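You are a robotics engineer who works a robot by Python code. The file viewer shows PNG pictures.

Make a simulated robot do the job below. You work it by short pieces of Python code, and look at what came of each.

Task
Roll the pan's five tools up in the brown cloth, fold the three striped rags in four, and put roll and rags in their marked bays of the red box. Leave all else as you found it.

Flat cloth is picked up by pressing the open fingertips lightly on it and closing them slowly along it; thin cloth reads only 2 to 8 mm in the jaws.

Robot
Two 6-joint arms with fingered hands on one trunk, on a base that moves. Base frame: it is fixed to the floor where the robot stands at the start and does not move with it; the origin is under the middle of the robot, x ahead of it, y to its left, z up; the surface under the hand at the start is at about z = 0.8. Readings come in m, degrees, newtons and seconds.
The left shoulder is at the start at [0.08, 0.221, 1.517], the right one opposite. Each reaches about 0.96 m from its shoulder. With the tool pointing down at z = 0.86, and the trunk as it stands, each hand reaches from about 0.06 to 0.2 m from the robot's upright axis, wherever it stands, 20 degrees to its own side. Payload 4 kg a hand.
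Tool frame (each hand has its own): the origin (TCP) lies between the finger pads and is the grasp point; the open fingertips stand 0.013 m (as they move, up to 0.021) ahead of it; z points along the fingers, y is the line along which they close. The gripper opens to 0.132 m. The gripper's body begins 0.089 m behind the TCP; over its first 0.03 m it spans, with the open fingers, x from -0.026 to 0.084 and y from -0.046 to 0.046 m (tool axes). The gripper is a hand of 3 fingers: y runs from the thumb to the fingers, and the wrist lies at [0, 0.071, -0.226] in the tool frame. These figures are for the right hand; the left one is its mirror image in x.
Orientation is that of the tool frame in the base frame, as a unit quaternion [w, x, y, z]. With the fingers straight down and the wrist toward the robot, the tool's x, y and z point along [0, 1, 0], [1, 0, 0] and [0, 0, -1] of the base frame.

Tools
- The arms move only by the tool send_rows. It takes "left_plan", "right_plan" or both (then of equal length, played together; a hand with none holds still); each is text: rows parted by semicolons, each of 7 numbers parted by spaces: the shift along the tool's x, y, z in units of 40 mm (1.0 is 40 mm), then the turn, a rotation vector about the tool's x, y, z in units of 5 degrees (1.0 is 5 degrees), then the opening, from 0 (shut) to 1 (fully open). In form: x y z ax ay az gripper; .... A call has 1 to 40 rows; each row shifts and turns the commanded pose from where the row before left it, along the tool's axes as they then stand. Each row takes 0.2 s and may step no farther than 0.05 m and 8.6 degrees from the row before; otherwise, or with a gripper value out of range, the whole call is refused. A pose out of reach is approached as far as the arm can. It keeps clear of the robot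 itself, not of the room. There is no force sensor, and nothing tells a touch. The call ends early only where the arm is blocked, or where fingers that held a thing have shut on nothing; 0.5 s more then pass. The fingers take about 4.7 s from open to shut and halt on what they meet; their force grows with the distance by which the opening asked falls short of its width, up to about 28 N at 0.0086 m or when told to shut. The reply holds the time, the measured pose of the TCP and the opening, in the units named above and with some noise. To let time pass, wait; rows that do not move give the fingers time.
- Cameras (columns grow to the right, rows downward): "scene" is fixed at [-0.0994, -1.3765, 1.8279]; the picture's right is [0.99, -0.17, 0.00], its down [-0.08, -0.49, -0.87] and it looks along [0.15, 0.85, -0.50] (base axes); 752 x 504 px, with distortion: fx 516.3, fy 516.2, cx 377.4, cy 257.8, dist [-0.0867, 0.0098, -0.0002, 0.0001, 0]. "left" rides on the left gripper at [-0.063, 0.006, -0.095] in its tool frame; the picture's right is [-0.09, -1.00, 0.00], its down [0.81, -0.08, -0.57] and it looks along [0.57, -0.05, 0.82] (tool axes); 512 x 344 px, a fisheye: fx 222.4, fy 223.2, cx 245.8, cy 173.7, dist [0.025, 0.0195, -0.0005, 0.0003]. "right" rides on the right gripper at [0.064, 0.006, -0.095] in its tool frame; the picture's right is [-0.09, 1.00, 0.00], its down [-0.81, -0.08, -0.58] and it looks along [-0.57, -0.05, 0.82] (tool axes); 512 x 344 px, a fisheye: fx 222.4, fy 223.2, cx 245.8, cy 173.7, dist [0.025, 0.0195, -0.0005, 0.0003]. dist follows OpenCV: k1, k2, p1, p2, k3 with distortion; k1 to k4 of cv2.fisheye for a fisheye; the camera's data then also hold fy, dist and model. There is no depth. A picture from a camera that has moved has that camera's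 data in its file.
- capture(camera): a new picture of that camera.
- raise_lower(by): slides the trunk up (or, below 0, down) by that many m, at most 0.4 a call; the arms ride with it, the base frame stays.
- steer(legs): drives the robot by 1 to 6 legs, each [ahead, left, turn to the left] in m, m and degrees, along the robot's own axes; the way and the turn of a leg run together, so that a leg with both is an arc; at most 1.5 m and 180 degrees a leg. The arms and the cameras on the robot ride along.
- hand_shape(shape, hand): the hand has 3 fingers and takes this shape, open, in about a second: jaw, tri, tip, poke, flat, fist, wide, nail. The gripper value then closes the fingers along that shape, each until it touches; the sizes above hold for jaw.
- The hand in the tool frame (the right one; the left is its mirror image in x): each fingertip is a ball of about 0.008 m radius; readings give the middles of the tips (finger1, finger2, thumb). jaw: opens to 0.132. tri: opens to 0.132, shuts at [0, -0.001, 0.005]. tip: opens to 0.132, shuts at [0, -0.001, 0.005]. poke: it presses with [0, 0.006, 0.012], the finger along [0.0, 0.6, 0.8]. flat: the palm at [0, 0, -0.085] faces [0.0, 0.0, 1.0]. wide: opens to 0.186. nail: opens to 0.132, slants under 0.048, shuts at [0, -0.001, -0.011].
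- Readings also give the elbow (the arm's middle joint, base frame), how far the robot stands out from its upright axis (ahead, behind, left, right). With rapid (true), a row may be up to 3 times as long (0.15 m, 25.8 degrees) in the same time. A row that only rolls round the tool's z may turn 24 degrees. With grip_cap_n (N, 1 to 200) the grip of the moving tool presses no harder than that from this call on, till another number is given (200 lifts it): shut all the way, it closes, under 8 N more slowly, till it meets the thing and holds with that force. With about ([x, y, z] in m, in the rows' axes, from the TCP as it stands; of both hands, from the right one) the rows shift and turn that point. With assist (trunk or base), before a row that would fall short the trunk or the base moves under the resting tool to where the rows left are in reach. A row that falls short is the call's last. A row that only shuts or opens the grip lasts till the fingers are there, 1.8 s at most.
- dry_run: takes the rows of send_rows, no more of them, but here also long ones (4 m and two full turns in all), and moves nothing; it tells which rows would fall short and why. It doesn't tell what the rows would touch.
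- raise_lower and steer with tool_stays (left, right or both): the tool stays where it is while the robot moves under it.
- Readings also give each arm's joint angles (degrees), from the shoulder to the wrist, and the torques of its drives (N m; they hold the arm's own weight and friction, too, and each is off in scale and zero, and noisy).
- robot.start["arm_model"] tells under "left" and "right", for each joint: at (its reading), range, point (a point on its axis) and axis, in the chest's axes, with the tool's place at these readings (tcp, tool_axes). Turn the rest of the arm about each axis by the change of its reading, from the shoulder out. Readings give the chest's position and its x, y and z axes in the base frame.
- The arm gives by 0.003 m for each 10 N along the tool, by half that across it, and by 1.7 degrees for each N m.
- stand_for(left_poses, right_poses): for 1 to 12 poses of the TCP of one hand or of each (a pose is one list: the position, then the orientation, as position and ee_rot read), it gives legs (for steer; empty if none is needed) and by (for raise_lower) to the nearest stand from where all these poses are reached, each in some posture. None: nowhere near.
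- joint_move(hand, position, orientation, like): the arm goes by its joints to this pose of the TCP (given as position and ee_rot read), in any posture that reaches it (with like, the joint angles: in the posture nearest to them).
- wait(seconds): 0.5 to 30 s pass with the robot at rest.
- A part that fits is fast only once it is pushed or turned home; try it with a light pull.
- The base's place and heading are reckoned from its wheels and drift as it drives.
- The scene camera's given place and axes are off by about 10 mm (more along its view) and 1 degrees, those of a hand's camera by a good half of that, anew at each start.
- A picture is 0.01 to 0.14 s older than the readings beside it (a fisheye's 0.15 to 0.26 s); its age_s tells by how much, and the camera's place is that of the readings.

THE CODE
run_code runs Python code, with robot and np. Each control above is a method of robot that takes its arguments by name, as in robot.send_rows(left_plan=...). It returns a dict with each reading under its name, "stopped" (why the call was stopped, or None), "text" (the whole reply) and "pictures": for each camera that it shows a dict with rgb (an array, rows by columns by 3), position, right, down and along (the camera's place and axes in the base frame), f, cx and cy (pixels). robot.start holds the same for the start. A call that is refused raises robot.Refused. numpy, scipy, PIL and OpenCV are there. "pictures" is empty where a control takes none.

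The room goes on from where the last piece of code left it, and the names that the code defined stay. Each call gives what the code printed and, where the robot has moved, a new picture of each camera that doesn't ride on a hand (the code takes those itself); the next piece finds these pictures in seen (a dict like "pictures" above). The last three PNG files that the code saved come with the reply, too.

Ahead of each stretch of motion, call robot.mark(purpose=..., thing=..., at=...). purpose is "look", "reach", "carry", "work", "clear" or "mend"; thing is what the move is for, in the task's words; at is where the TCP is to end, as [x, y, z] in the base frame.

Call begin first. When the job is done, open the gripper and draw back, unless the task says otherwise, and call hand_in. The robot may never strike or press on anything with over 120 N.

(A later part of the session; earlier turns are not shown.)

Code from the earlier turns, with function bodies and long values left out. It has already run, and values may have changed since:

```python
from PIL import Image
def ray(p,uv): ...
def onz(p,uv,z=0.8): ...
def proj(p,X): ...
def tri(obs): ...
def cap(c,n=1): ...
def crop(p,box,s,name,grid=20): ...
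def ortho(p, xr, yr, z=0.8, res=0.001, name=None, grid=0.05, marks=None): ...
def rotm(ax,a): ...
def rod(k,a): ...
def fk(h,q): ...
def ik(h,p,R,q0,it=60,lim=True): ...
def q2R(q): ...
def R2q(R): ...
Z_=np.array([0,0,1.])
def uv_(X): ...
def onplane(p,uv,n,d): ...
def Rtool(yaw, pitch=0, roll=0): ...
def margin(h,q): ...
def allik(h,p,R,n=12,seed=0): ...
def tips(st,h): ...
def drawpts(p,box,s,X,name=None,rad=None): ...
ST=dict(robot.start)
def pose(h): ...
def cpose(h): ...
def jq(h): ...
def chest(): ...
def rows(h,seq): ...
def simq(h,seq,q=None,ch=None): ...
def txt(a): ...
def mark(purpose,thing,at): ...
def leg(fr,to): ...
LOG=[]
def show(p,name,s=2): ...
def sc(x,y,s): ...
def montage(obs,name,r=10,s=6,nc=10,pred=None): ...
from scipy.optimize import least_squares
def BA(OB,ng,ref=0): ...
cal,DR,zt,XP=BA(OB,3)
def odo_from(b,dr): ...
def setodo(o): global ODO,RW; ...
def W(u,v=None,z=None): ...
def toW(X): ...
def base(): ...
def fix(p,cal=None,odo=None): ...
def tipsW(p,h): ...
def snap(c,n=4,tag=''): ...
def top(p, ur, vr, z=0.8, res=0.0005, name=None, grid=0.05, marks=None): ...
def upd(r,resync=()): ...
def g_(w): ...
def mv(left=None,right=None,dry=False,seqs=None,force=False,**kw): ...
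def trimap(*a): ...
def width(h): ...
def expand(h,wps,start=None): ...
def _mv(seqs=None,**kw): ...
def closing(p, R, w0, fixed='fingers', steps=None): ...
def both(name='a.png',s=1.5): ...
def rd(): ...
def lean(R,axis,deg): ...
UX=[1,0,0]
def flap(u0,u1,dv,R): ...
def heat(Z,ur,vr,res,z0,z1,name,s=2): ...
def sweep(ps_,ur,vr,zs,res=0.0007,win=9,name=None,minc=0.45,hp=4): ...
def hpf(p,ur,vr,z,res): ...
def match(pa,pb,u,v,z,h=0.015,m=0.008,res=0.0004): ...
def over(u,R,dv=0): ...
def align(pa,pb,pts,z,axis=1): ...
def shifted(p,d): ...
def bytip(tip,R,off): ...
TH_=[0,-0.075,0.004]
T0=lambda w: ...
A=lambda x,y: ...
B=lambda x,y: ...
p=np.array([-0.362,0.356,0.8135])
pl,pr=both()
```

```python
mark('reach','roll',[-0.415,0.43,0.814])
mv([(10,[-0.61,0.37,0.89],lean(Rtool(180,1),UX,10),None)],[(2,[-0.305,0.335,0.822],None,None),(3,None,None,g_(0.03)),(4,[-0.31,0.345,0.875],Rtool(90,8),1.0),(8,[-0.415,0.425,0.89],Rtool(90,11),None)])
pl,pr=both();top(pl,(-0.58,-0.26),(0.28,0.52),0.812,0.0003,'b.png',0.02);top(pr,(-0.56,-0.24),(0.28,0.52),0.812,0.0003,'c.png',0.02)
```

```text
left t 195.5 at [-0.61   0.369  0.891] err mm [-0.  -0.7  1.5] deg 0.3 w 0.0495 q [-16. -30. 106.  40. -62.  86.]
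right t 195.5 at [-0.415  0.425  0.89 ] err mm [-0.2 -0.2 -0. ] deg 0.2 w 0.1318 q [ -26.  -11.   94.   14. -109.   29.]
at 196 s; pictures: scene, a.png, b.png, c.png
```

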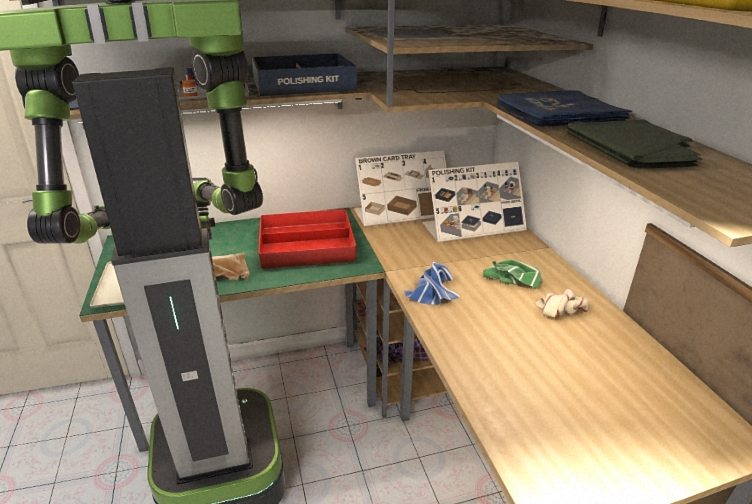

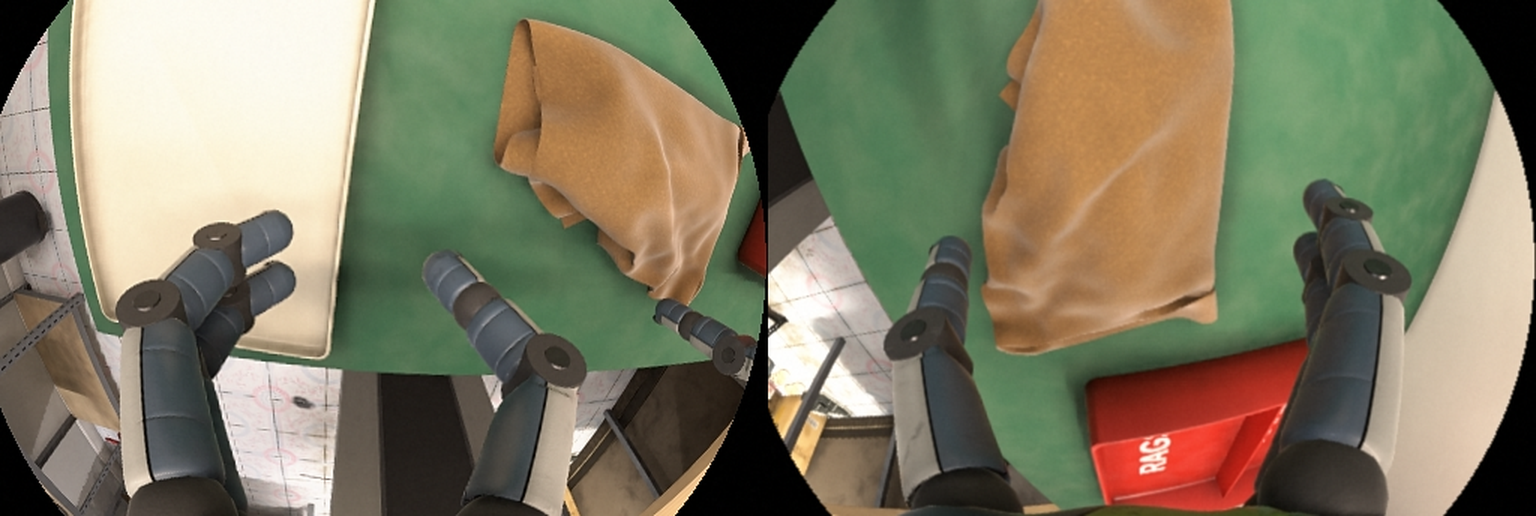

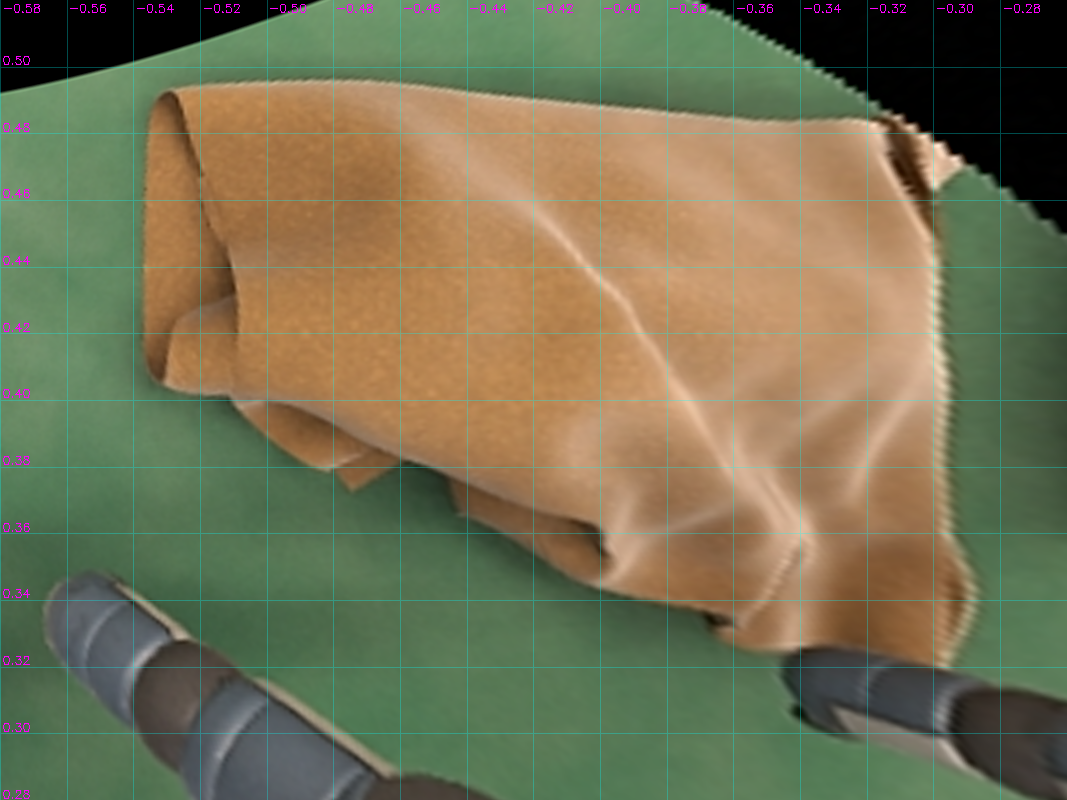

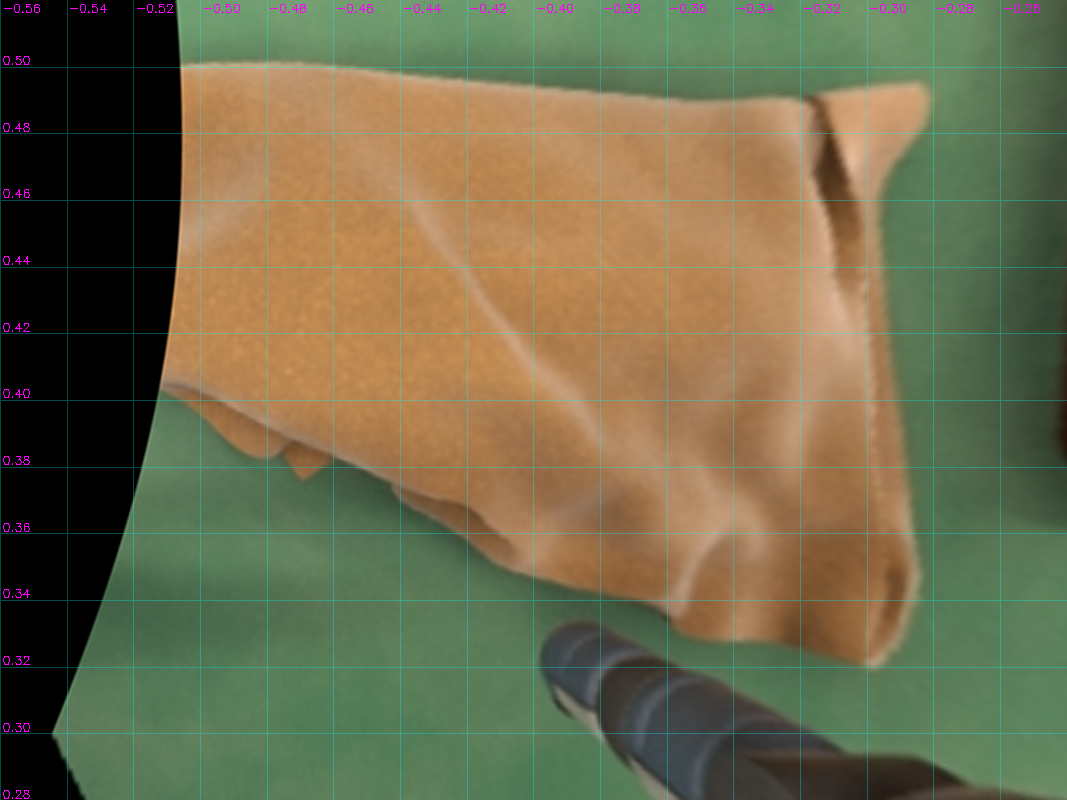

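```python
u=-0.415
wr=[(6,bytip([u,0.346,0.816],Rtool(90,9),TH_),Rtool(90,9),1.0),(4,[u,0.4315,0.8125],Rtool(90,0),None)]
mv(None,wr);rd()
mark('work','roll',[u,0.445,0.8125])
try:
    mv(None,[(14,[u,0.447,0.8125],None,0.0),(1,None,None,0.0)],grip_cap_n=16)
except RuntimeError as e: print(e)
rd();pl,pr=both()
```

```text
right t 198.1 at [-0.415  0.432  0.813] err mm [0.1 0.5 0.6] deg 0.1 w 0.1314 q [ -22.    1.   67.   16. -105.   23.]
left tipsW [[-0.6432, 0.3826, 0.889], [-0.6421, 0.3585, 0.885], [-0.5763, 0.3709, 0.8868]] tool [[-0.0125, 0.033, 0.0054], [0.012, 0.0319, 0.0051], [-0.0004, -0.0339, 0.004]] tq [0.16, -1.2, -0.45, 6.93, 0.39, 0.08, -0.1]
right tipsW [[-0.426, 0.5062, 0.8079], [-0.4033, 0.5061, 0.8085], [-0.4154, 0.3564, 0.8098]] tool [[0.0113, 0.0742, 0.0052], [-0.0114, 0.0742, 0.0046], [0.0003, -0.0756, 0.0033]] tq [2.97, 12.22, 0.65, 4.56, -0.19, -0.63, -0.08]
right t 206.4 at [-0.415  0.447  0.813] err mm [0.2 0.3 0.4] deg 0.1 w 0.0148 q [ -21.    4.   64.   15. -104.   22.]
left tipsW [[-0.6431, 0.3826, 0.8891], [-0.642, 0.3585, 0.8851], [-0.5762, 0.3709, 0.8869]] tool [[-0.0125, 0.033, 0.0054], [0.012, 0.0319, 0.0051], [-0.0004, -0.0339, 0.004]] tq [0.34, -1.05, -0.77, 7.08, 0.41, 0.14, -0.07]
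right tipsW [[-0.4262, 0.4674, 0.8093], [-0.4032, 0.4634, 0.8084], [-0.4143, 0.4424, 0.8119]] tool [[0.0114, 0.0201, 0.0036], [-0.0116, 0.0161, 0.0045], [-0.0005, -0.0049, 0.001]] tq [2.77, 12.72, 0.49, 5.09, -0.11, -0.93, -0.02]
at 207 s; pictures: scene, a.png
```

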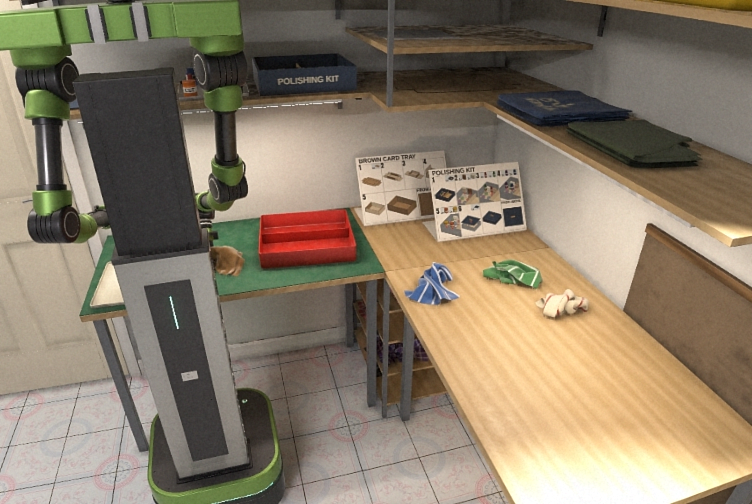

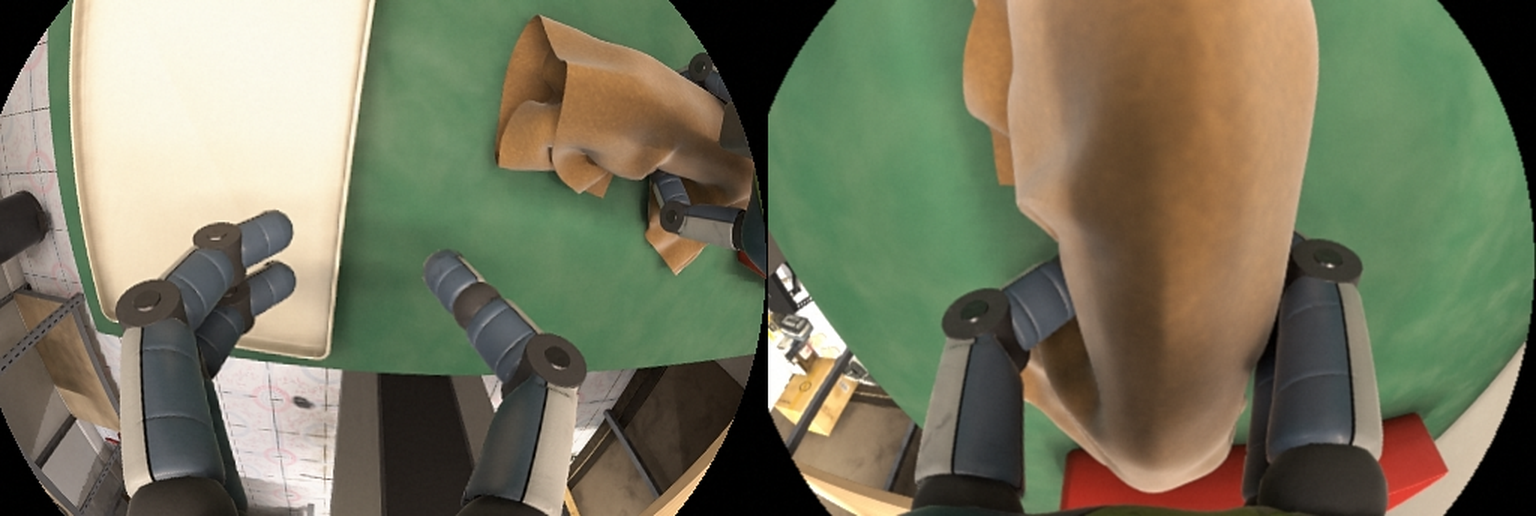

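```python
mark('work','roll',[-0.415,0.54,0.87])
try:
    mv(None,[(3,[u,0.449,0.832],Rtool(90,1),None),(7,[u,0.54,0.872],Rtool(90,22),None)])
except RuntimeError as e: print(e)
rd();pl,pr=both();ps=snap('scene',8);crop(ps,(195,205,275,285),10,'b.png',10)
```

```text
right t 209.4 at [-0.415  0.54   0.872] err mm [-0.1 -0.   0.4] deg 0.2 w 0.0109 q [-20.  -1.  81.   7. -97.  22.]
left tipsW [[-0.643, 0.3826, 0.889], [-0.6419, 0.3585, 0.885], [-0.5761, 0.3709, 0.8868]] tool [[-0.0125, 0.033, 0.0054], [0.012, 0.0319, 0.0051], [-0.0004, -0.0339, 0.004]] tq [0.04, -1.22, -0.61, 7.23, 0.43, 0.15, -0.08]
right tipsW [[-0.4279, 0.5558, 0.8762], [-0.4035, 0.5536, 0.8738], [-0.4146, 0.5375, 0.869]] tool [[0.0128, 0.0161, 0.0025], [-0.0116, 0.0132, 0.0038], [-0.0005, -0.0036, 0.0022]] tq [2.21, 12.73, 0.33, 6.84, -0.35, -0.29, -0.14]
at 211 s; pictures: scene, a.png, b.png
```

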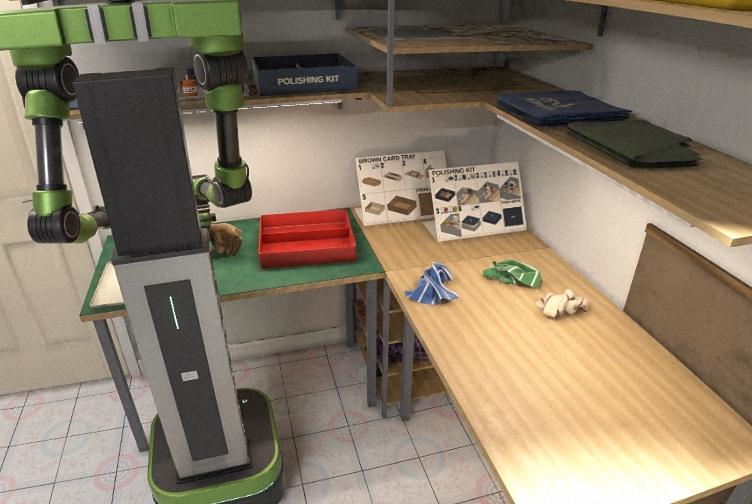

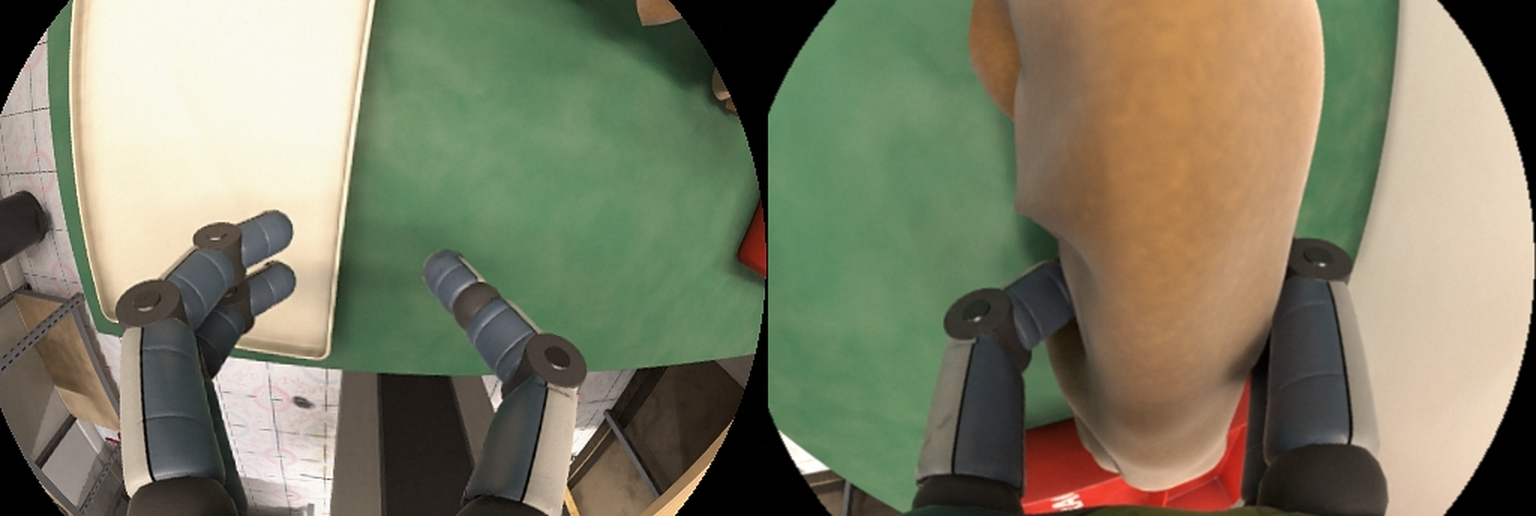

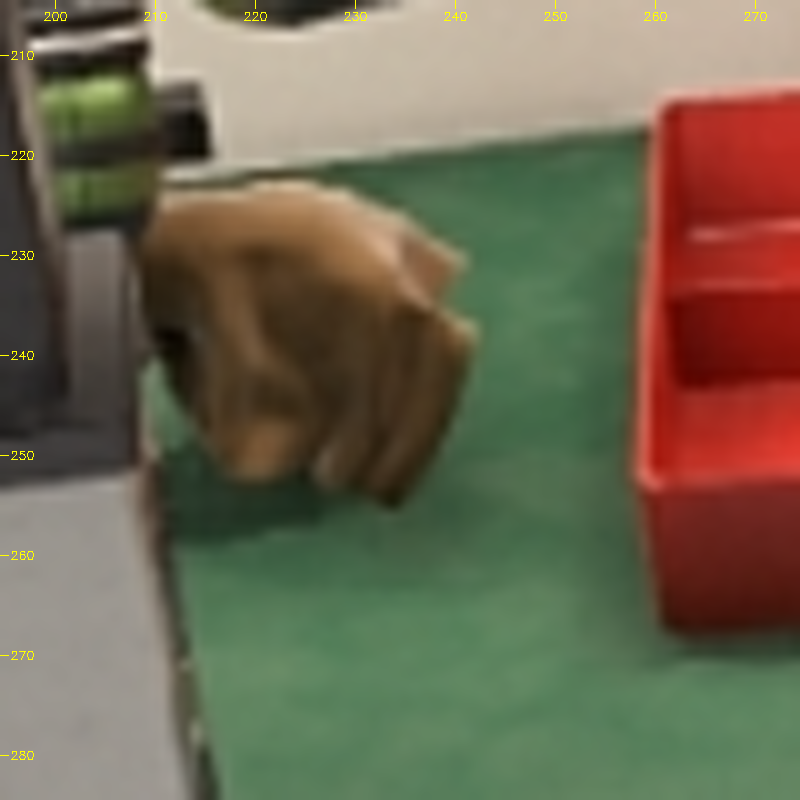

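```python
mark('work','roll',[u,0.40,0.816])
try:
    mv(None,[(4,[u,0.505,0.846],Rtool(90,20),None),(5,[u,0.44,0.826],Rtool(90,12),None),(4,[u,0.40,0.8165],Rtool(90,2),None)])
except RuntimeError as e: print(e)
pl,pr=both('b.png')
mark('clear','roll',[u,0.43,0.9])
mv(None,[(6,[u,0.422,0.8165],Rtool(90,1),g_(0.10)),(4,[u,0.424,0.8175],None,None),(2,None,None,0.95),(4,[u,0.424,0.86],Rtool(90,5),None),(3,[u,0.42,0.90],Rtool(90,13),None)])
pl,pr=both();top(pl,(-0.58,-0.26),(0.30,0.52),0.818,0.0003,'c.png',0.02)
```

```text
right t 213.9 at [-0.415  0.401  0.818] err mm [0.  0.6 1.1] deg 0.2 w 0.0109 q [ -25.   -5.   75.   16. -104.   26.]
right t 218.7 at [-0.415  0.42   0.901] err mm [0.  0.4 0.7] deg 0.2 w 0.1256 q [ -27.  -13.   98.   13. -108.   30.]
at 219 s; pictures: scene, b.png, a.png, c.png
```

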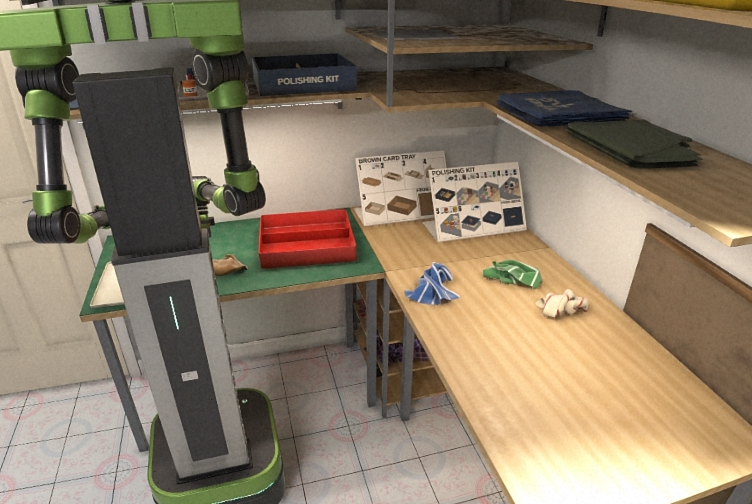

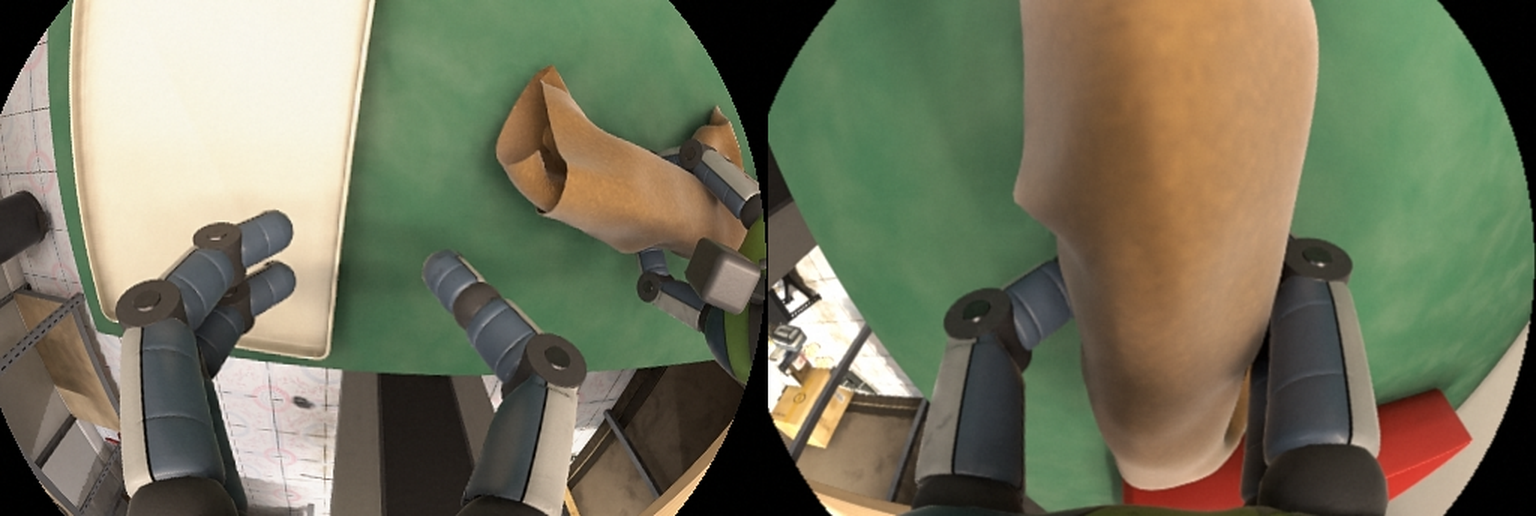

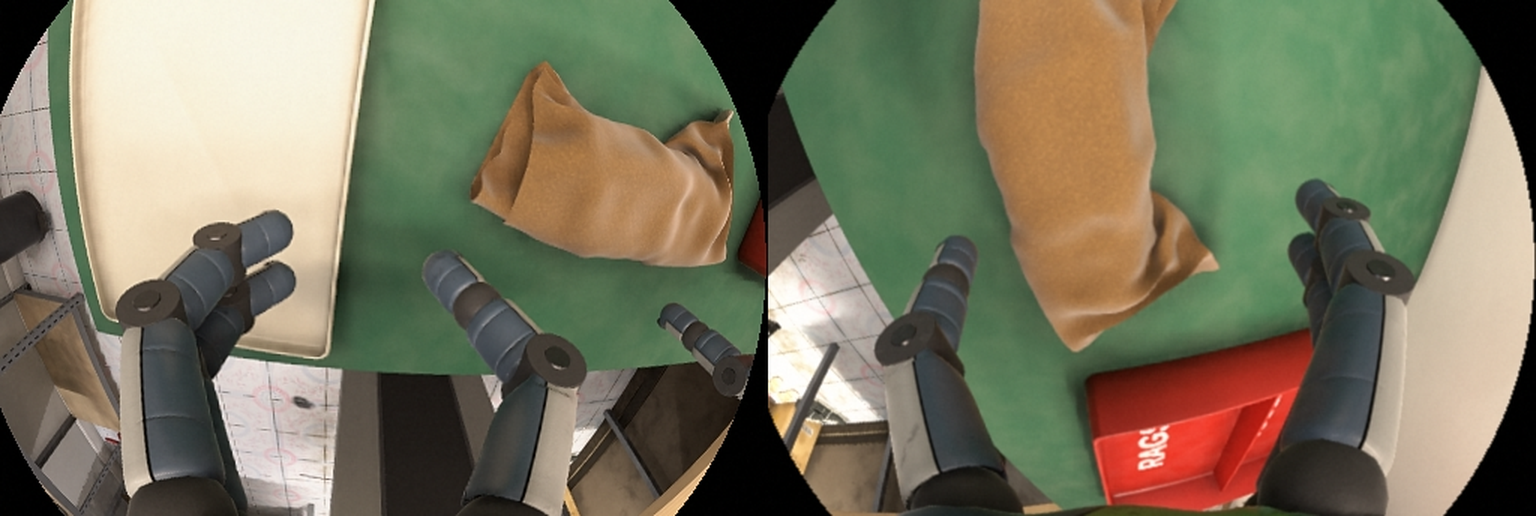

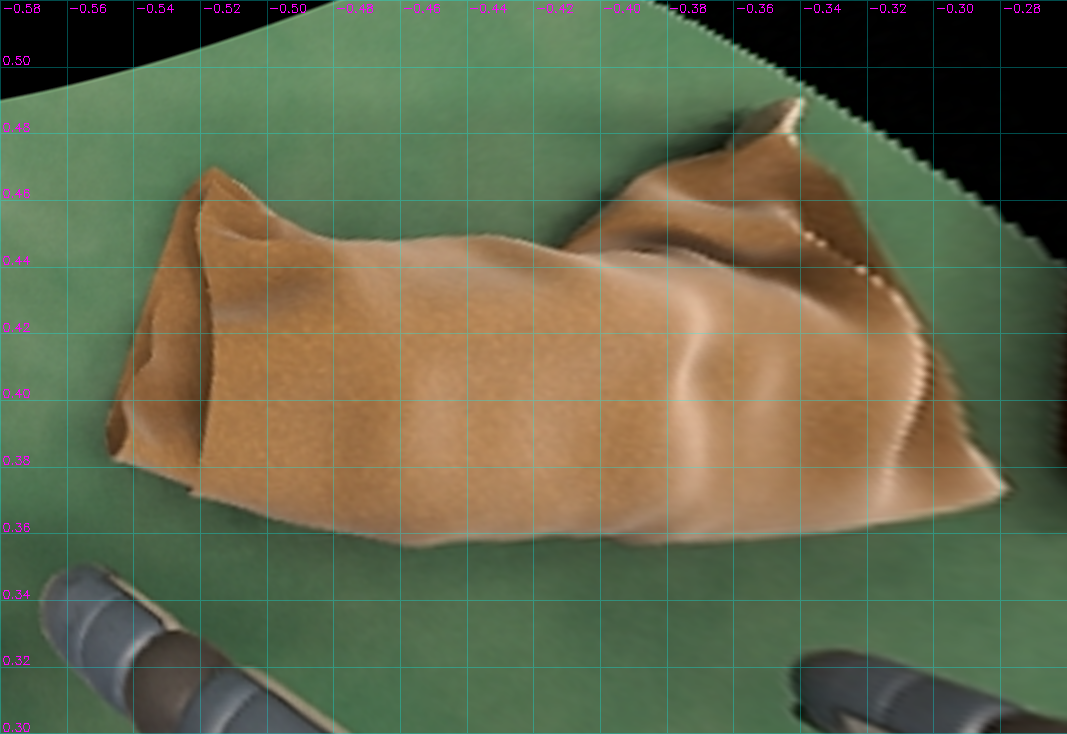

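```python
ps=snap('scene',12)
a=top(fix(LOG[2]),(0.22,0.5),(-0.08,0.24),0.81,0.0006,None);b=top(fix(LOG[1]),(0.22,0.5),(-0.08,0.24),0.81,0.0006,None);c=top(fix(LOG[6]),(0.22,0.5),(-0.08,0.24),0.81,0.0006,None)
Image.fromarray(np.hstack([a,b,c])).save('a.png')
a=top(fix(LOG[2]),(0.55,0.9),(-0.25,0.24),0.81,0.0008,None);b=top(fix(LOG[1]),(0.55,0.9),(-0.25,0.24),0.81,0.0008,None);c=top(fix(LOG[3]),(0.55,0.9),(-0.25,0.24),0.81,0.0008,None)
Image.fromarray(np.hstack([a,b,c])).save('b.png')
crop(ps,(395,250,600,330),7,'c.png')
```

```text
at 219 s; pictures: a.png, b.png, c.png
```

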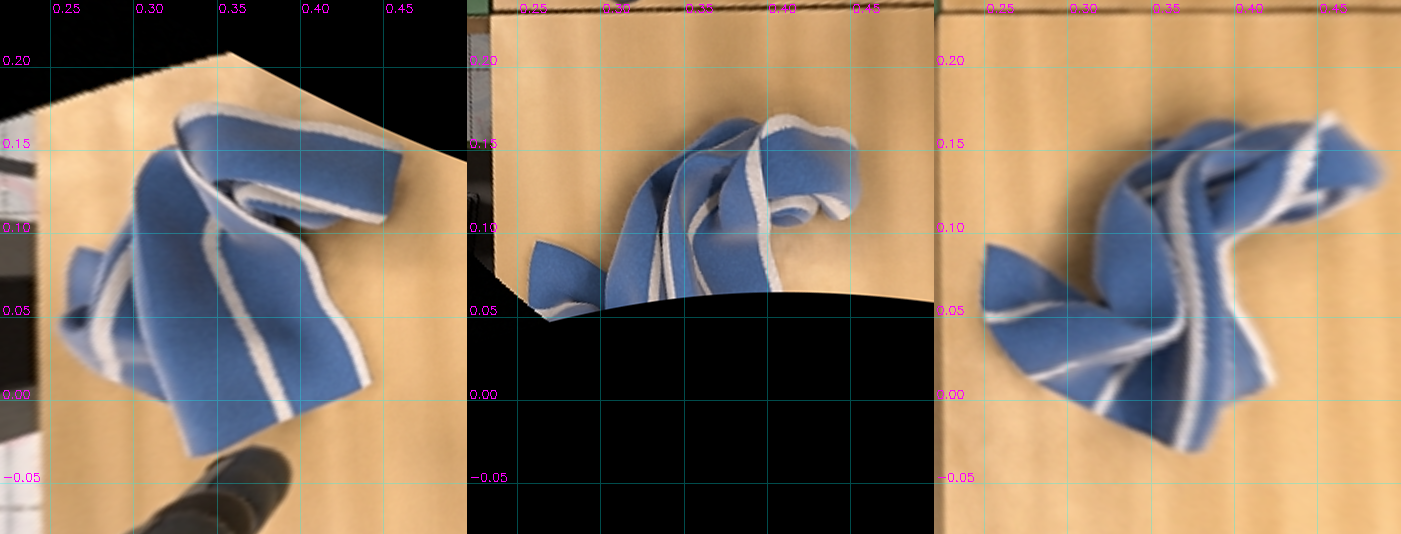

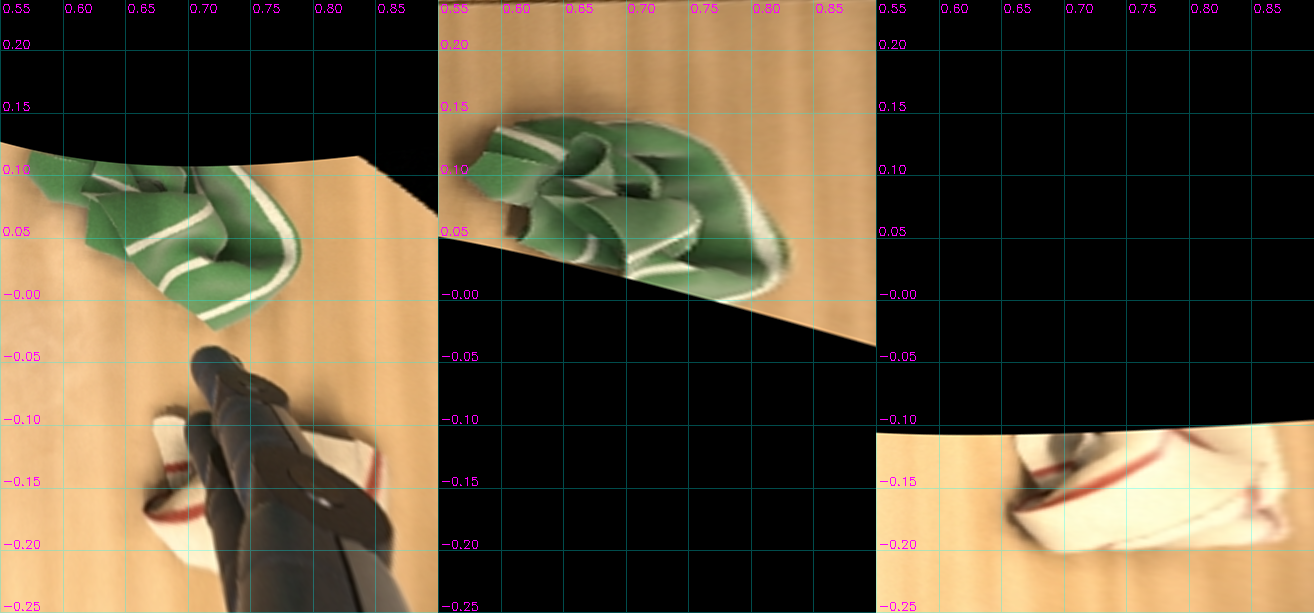

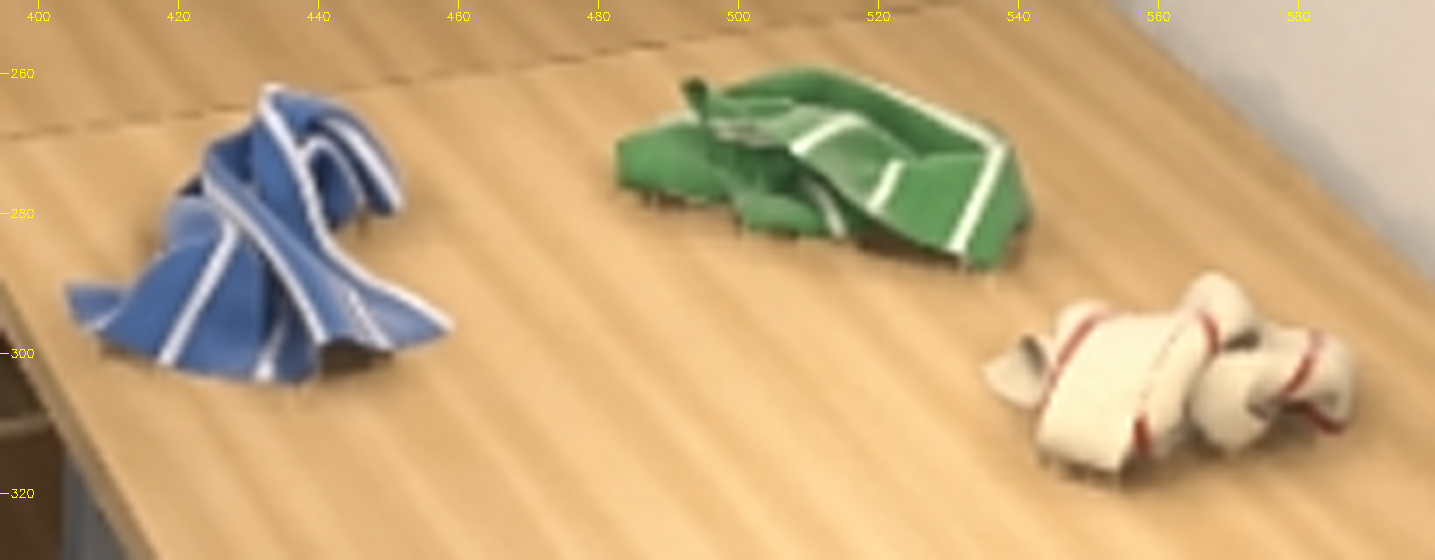

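```python
def chW(b,H):
    C=rod(Z_,np.radians(b[2]));return np.array([b[0],b[1],H])+C@[0.006,0,0],C
def ikW(h,p,R,b,H,q0):
    c,C=chW(b,H);return ik(h,C.T@(np.array(p)-c),C.T@R,q0,80)
KP=[('left',(0.225,0.09,0.80),(-15,50)),('left',(0.21,-0.02,1.13),(80,55)),('left',(0.21,0.28,0.95),(80,45)),('left',(0.21,0.07,0.815),(80,40)),('left',(0.222,0.135,0.80),(0,55)),('left',(0.19,0.135,1.1),(0,65)),('left',(0.42,0.135,0.96),(0,45)),
    ('right',(0.48,-0.02,1.13),(100,55)),('right',(0.48,0.28,0.95),(100,45)),('right',(0.48,0.07,0.815),(100,40)),('right',(0.68,0.05,0.82),(20,25))]
for b in [(0.04,-0.25,80),(0.02,-0.25,65),(0.0,-0.2,55),(-0.03,-0.15,45)]:
  for H in (1.55,1.47):
    s=''
    for h,p,(y,pt) in KP:
        q,e=ikW(h,p,Rtool(y,pt),b,H,[-20,0,80,0,-70,0]);s+=' %4s'%('%d'%margin(h,q).min() if e<1e-3 else '.')+'/%-3d'%q[2]
    print(b,H,s)
```

```text
(0.04, -0.25, 80) 1.55    55/59     ./121   28/77    43/67    54/56    19/118   33/58     ./137   26/82    42/81    28/55 
(0.04, -0.25, 80) 1.47    39/80     ./130   15/90    29/86    46/79     5/128   19/73     ./147   13/95    29/98    13/75 
(0.02, -0.25, 65) 1.55    54/67     ./122   26/86    42/73    61/65    20/125   29/69     ./132   31/68    42/73    34/36 
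(0.02, -0.25, 65) 1.47    40/87     ./132   12/99    28/91    47/86     6/135   16/83     ./142   17/82    28/91    17/63 
(0.0, -0.2, 55) 1.55    55/75     ./120   24/95    42/76    54/74    13/133   27/79     ./129   31/66    43/70    24/26 
(0.0, -0.2, 55) 1.47    42/94     ./130   11/108   28/93    49/93     2/144   14/91     ./139   17/80    28/89    18/58 
(-0.03, -0.15, 45) 1.55    51/79     ./115   23/101   42/75    49/78     9/137   26/83     ./124   32/62    44/65     ./22 
(-0.03, -0.15, 45) 1.47    45/98     ./124   10/113   28/93    43/97     ./147   13/96     ./133   18/76    29/84    22/47
at 219 s; pictures: none, as the robot has not moved
```

```python
for yaw in (0,90,-90):
  print('yaw',yaw)
  for z in (1.25,1.15,1.05,0.95):
    s=''
    for x in (0.35,0.45,0.55,0.65):
        ok=[]
        for pt in range(0,121,10):
            R=Rtool(0,pt) if yaw==0 else Rtool(0,pt)@rod(Z_,np.radians(yaw))
            q,e=ik('right',np.array([x,-0.14,z-1.58]),R,[0,0,100,0,-70,0] if yaw==0 else [0,0,100,np.sign(yaw)*40,-50,yaw*0.8],100)
            if e<1e-3 and margin('right',q).min()>3: ok.append(pt)
        s+=' | %s'%(f'{ok[0]:3d}-{ok[-1]:3d}({len(ok):2d})' if ok else '    none   ')
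    print(z,s)
```

```text
yaw 0
1.25  | 100-120( 3) |  90-120( 4) |  70-120( 6) |  60-120( 7)
1.15  |  70-120( 6) |  50-120( 8) |  50-120( 8) |  50-120( 8)
1.05  |  40-120( 9) |  40-120( 9) |  40-120( 9) |  30-120(10)
0.95  |  20-120(11) |  30-120(10) |  20-110(10) |  20-100( 9)
yaw 90
1.25  |  80-120( 5) |  70-120( 6) |  20-120(11) |  10-120(12)
1.15  |  10-120( 9) |  10-120(12) |   0-120(13) |   0-120(13)
1.05  |   0-120(13) |   0-120(13) |   0-120(13) |   0-110(12)
0.95  |   0-110(12) |   0-100(11) |   0-100(11) |   0- 90(10)
yaw -90
1.25  | 110-120( 2) |  50-120( 8) |  40-120( 9) |  30-120(10)
1.15  |  50- 80( 4) |  30-120(10) |  20-120(11) |  10-120(12)
1.05  |  20- 90( 8) |  10-120(12) |   0-120(13) |   0-100(11)
0.95  |   0-100(11) |   0-100(11) |   0- 90(10) |   0- 80( 9)
at 219 s; pictures: none, as the robot has not moved
```

```python
def rel(a,l,z,b=None):
    b=b or base();return np.array([b[0],b[1],0])+rod(Z_,np.radians(b[2]))@[a,l,z]
hd=base()[2]
wl=[(10,rel(0.37,0.09,0.94),Rtool(hd+5,28),g_(0.10)),(11,rel(0.38,0.02,0.95),Rtool(hd-80,40),None)]
wr=[(10,rel(0.45,-0.28,1.0),Rtool(hd,45),g_(0.06))]
mv(wl,wr,dry=True)
mark('reach','blue striped rag',[0.23,0.09,0.81])
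mv(wl,wr)
l=leg(base(),(0.025,-0.275,70));print(l)
r=robot.steer(legs=[l]);upd(r,('left','right'));print(r['stopped'],base(),pose('left')[0],pose('right')[0])
pl,pr=both();ps=snap('scene',8)
```

```text
left n 21 step 0.014 rot 8.5 ikerr 0.0000@7 margin [ 78.  38.  40. 126.  14.  91.] dq 9 qend [-21. -11. 102.   0. -91. -59.]
right n 21 step 0.032 rot 3.2 ikerr 0.0000@4 margin [ 82.  48.  33. 153.   8. 144.] dq 6 qend [ 13. -18. 114.   1. -92. -13.]
left t 224.1 at [-0.525  0.473  0.951] err mm [-0.2 -0.8  0.7] deg 0.4 w 0.0998 q [-22. -12. 103.  -0. -91. -58.]
right t 224.1 at [-0.227  0.553  1.001] err mm [-0.1  0.7  0.6] deg 0.1 w 0.0601 q [ 13. -18. 114.   1. -91. -13.]
[-0.2837743239404793, -0.574828462348266, -21.64302339817489]
None (0.01927946553778137, -0.2639519850903782, 70.34302339817489) [0.13  0.096 0.951] [0.436 0.06  1.   ]
at 228 s; pictures: scene, a.png
```

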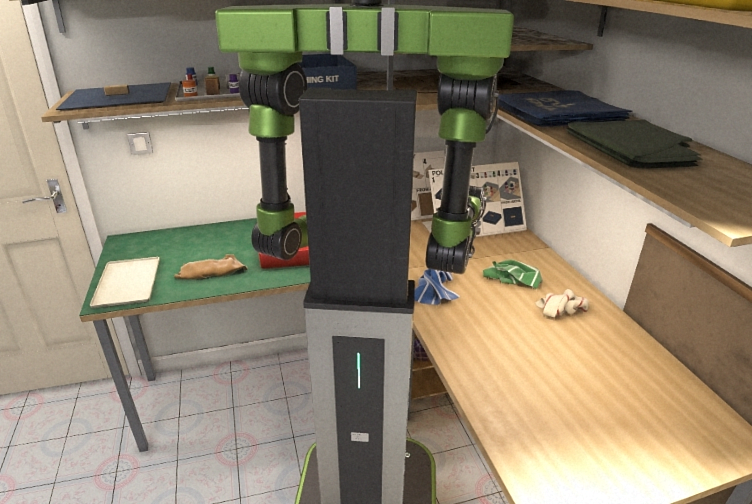

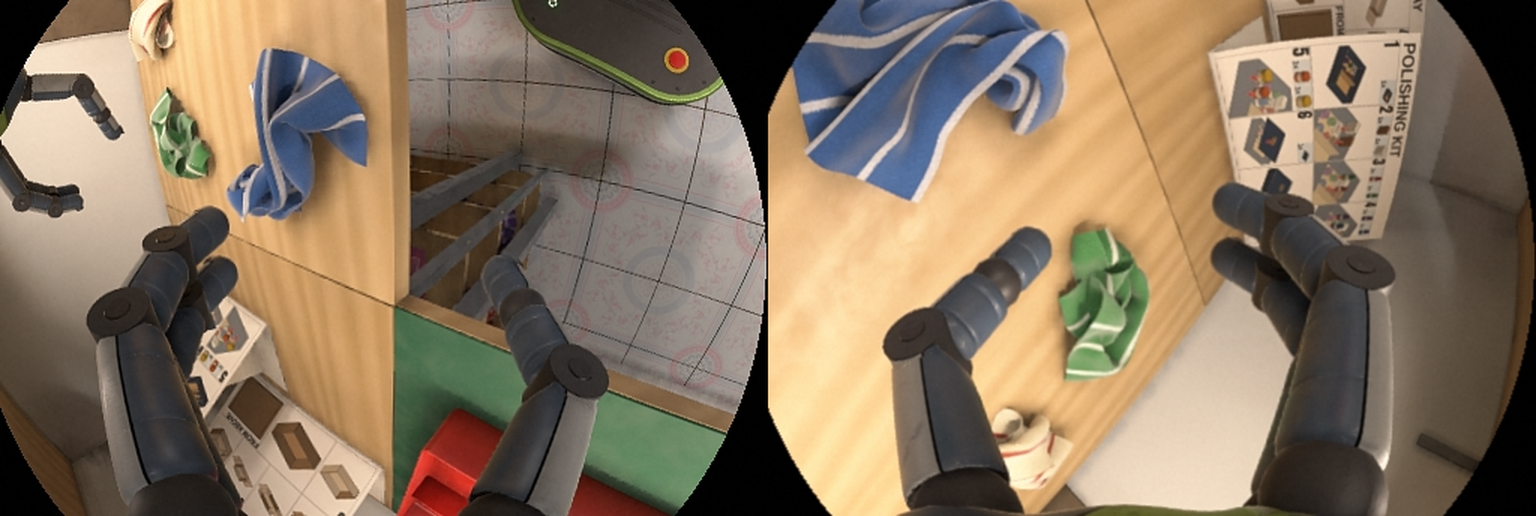

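```python
def reloc(obs,ids=None,apply=True):
    # obs: (log id, room point, uv)
    b=np.r_[base()[:2],0]
    def od(x):
        Q=rod(Z_,x[2]);return Q@ODO[0],Q@(ODO[1]-b)+b+np.r_[x[:2],0]
    def f(x):
        return np.concatenate([proj(fix(LOG[i],None,od(x)),X)[0]-np.array(uv) for i,X,uv in obs]+[x/[0.03,0.03,0.06]])
    s=least_squares(f,np.zeros(3),loss='soft_l1',x_scale=0.01);print('drift mm,deg',s.x[:2]*1000,np.degrees(s.x[2]),'res',f(s.x)[:-3].reshape(-1,2).round(1).tolist())
    if apply:
        o=od(s.x);old=ODO;setodo(o)
        for p in LOG:
            if p['odo'] is old and np.allclose(p['base'],ST['robot x, y, heading'],atol=0.3) and np.allclose(p['base'][:2],ST['robot x, y, heading'][:2],atol=0.01):p['odo']=o
il,ir=pl['id'],pr['id']
ob=[('J',il,sc(395,306,1.5)),('b2',il,sc(366,167,1.5)),('k3',il,sc(384,473,1.5)),('b1',ir,sc(915-768,201,1.5)),('JW',ir,sc(1205-768,303,1.5)),('k1',ir,sc(1210-768,51,1.5)),('g1',ir,sc(1063-768,379,1.5)),('k2',ir,sc(1240-768,246,1.5))]
reloc([(i,XP[n],uv) for n,i,uv in ob[:7]]);print(base())
montage(ob,'c.png',pred=[proj(fix(LOG[i]),XP[n])[0] for n,i,uv in ob])
pl=fix(LOG[il]);pr=fix(LOG[ir])
a=top(pl,(0.18,0.5),(-0.1,0.28),0.802,0.0005,None,0.02);b=top(pr,(0.18,0.5),(-0.1,0.28),0.802,0.0005,None,0.02);Image.fromarray(np.hstack([a,b])).save('a.png')
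crop(pl,(130,10,280,170),6,'b.png')
```

```text
drift mm,deg [ 8.941 -8.892] 0.09215236624071058 res [[1.0, 0.3], [1.5, -0.2], [0.8, -3.1], [0.4, -0.0], [2.3, 2.1], [-0.5, 1.3], [1.1, 0.1]]
(0.02822001458408064, -0.27284374638417397, 70.4351757644156)
at 228 s; pictures: c.png, a.png, b.png
```

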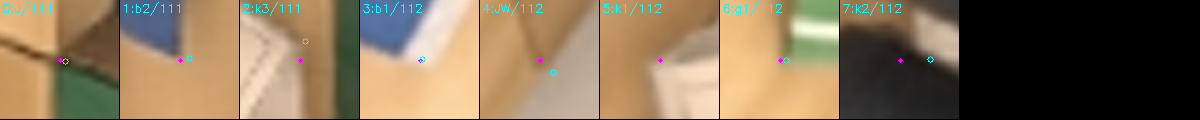

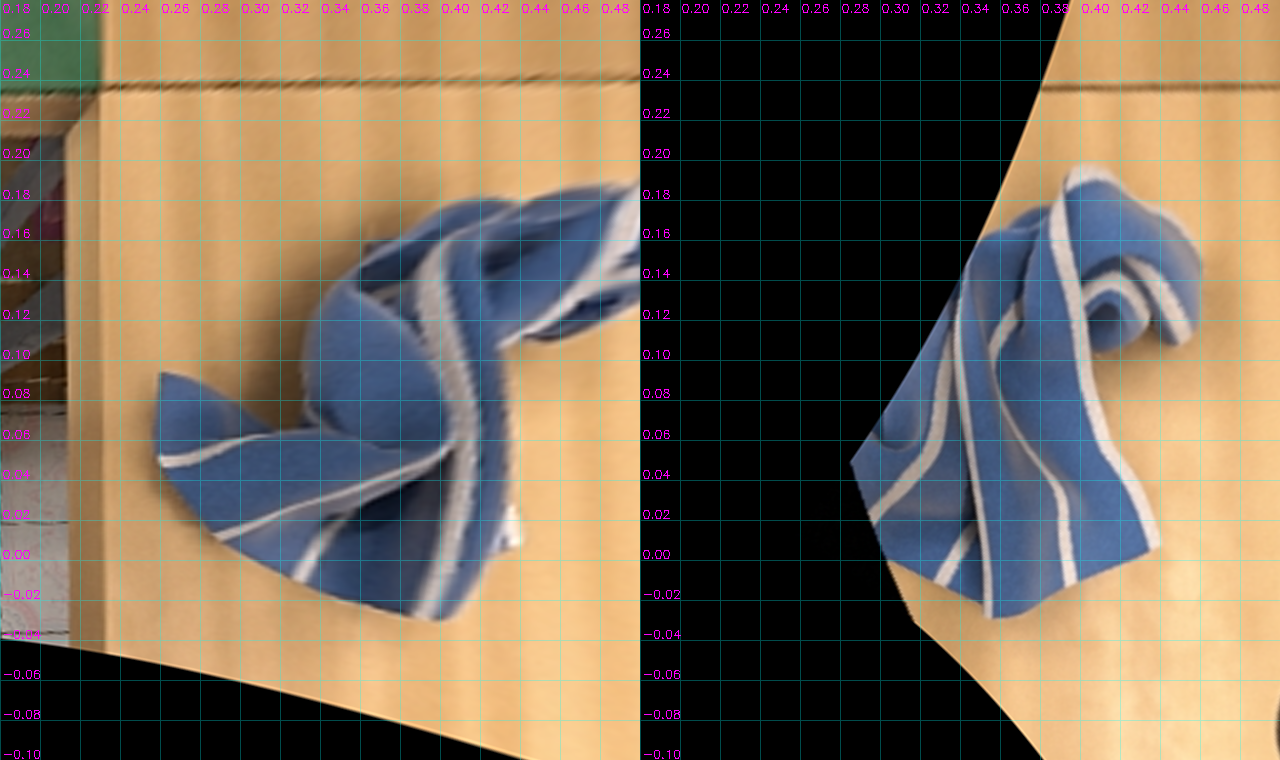

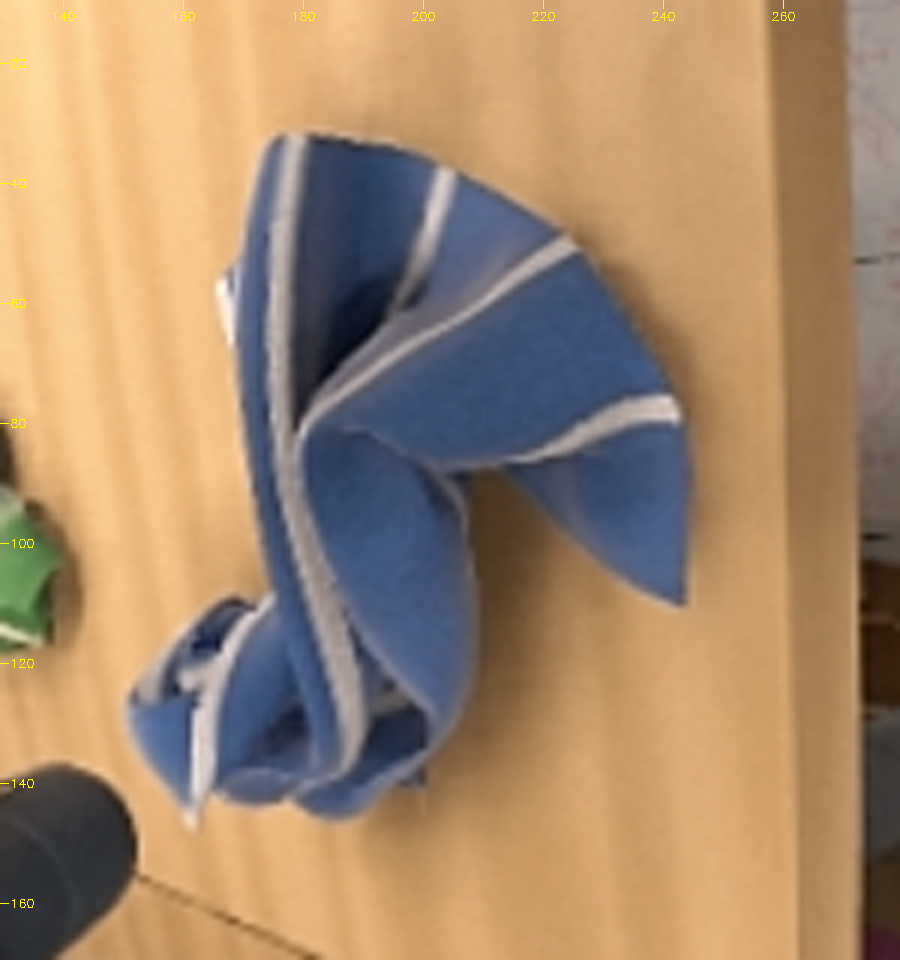

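```python
EDGE=0.231
def FG(w): return [0,w/2+0.008,0.005]
def TB(w): return [0,-(w/2+0.009),0.004]
R45=Rtool(-12,45);w=0.10
p1=bytip([0.291,0.066,0.835],R45,FG(w));p2=bytip([0.291,0.066,0.8092],R45,FG(w))
print('thumb',p2+R45@TB(w))
p3=bytip([0.232,0.073,0.8095],R45,FG(w))
wl=[(8,p1+[-0.012,0,0.01],R45,None),(4,p2,None,None)]
mv(wl,dry=True)
mark('reach','blue striped rag',p2)
mv(wl);rd();pl=snap('left');show(pl,'b.png')
mark('work','blue striped rag',p3)
mv([(7,p3,None,None)]);pl=snap('left');show(pl,'a.png')
```

```text
thumb [0.209 0.083 0.727]
left n 12 step 0.027 rot 0.7 ikerr 0.0000@10 margin [ 74.  55.  37. 159.  27. 114.] dq 7 qend [-33.  13.  39.   5. -49. -53.]
left t 231.7 at [0.247 0.076 0.771] err mm [-0.8  1.  -0.2] deg 0.3 w 0.1002 q [-33.  12.  40.   5. -50. -52.]
left tipsW [[0.2888, 0.0554, 0.8087], [0.2926, 0.0785, 0.8083], [0.2085, 0.0846, 0.7269]] tool [[-0.012, 0.0585, 0.0058], [0.0114, 0.0576, 0.0053], [0.0005, -0.0591, 0.0041]] tq [0.69, 11.18, -0.77, 5.04, 0.11, 0.2, 0.0]
right tipsW [[0.4437, 0.0845, 1.0241], [0.4654, 0.0767, 1.0236], [0.4355, 0.0297, 0.9695]] tool [[0.0114, 0.0379, 0.0042], [-0.0117, 0.0376, 0.0046], [0.0003, -0.0391, 0.0042]] tq [2.95, 4.68, 0.11, 6.11, -0.35, -0.05, -0.04]
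left t 233.5 at [0.188 0.083 0.771] err mm [-0.8  1.2 -0.6] deg 0.4 w 0.0998 q [-26.   4.  51.   5. -53. -59.]
at 233 s; pictures: scene, b.png, a.png
```

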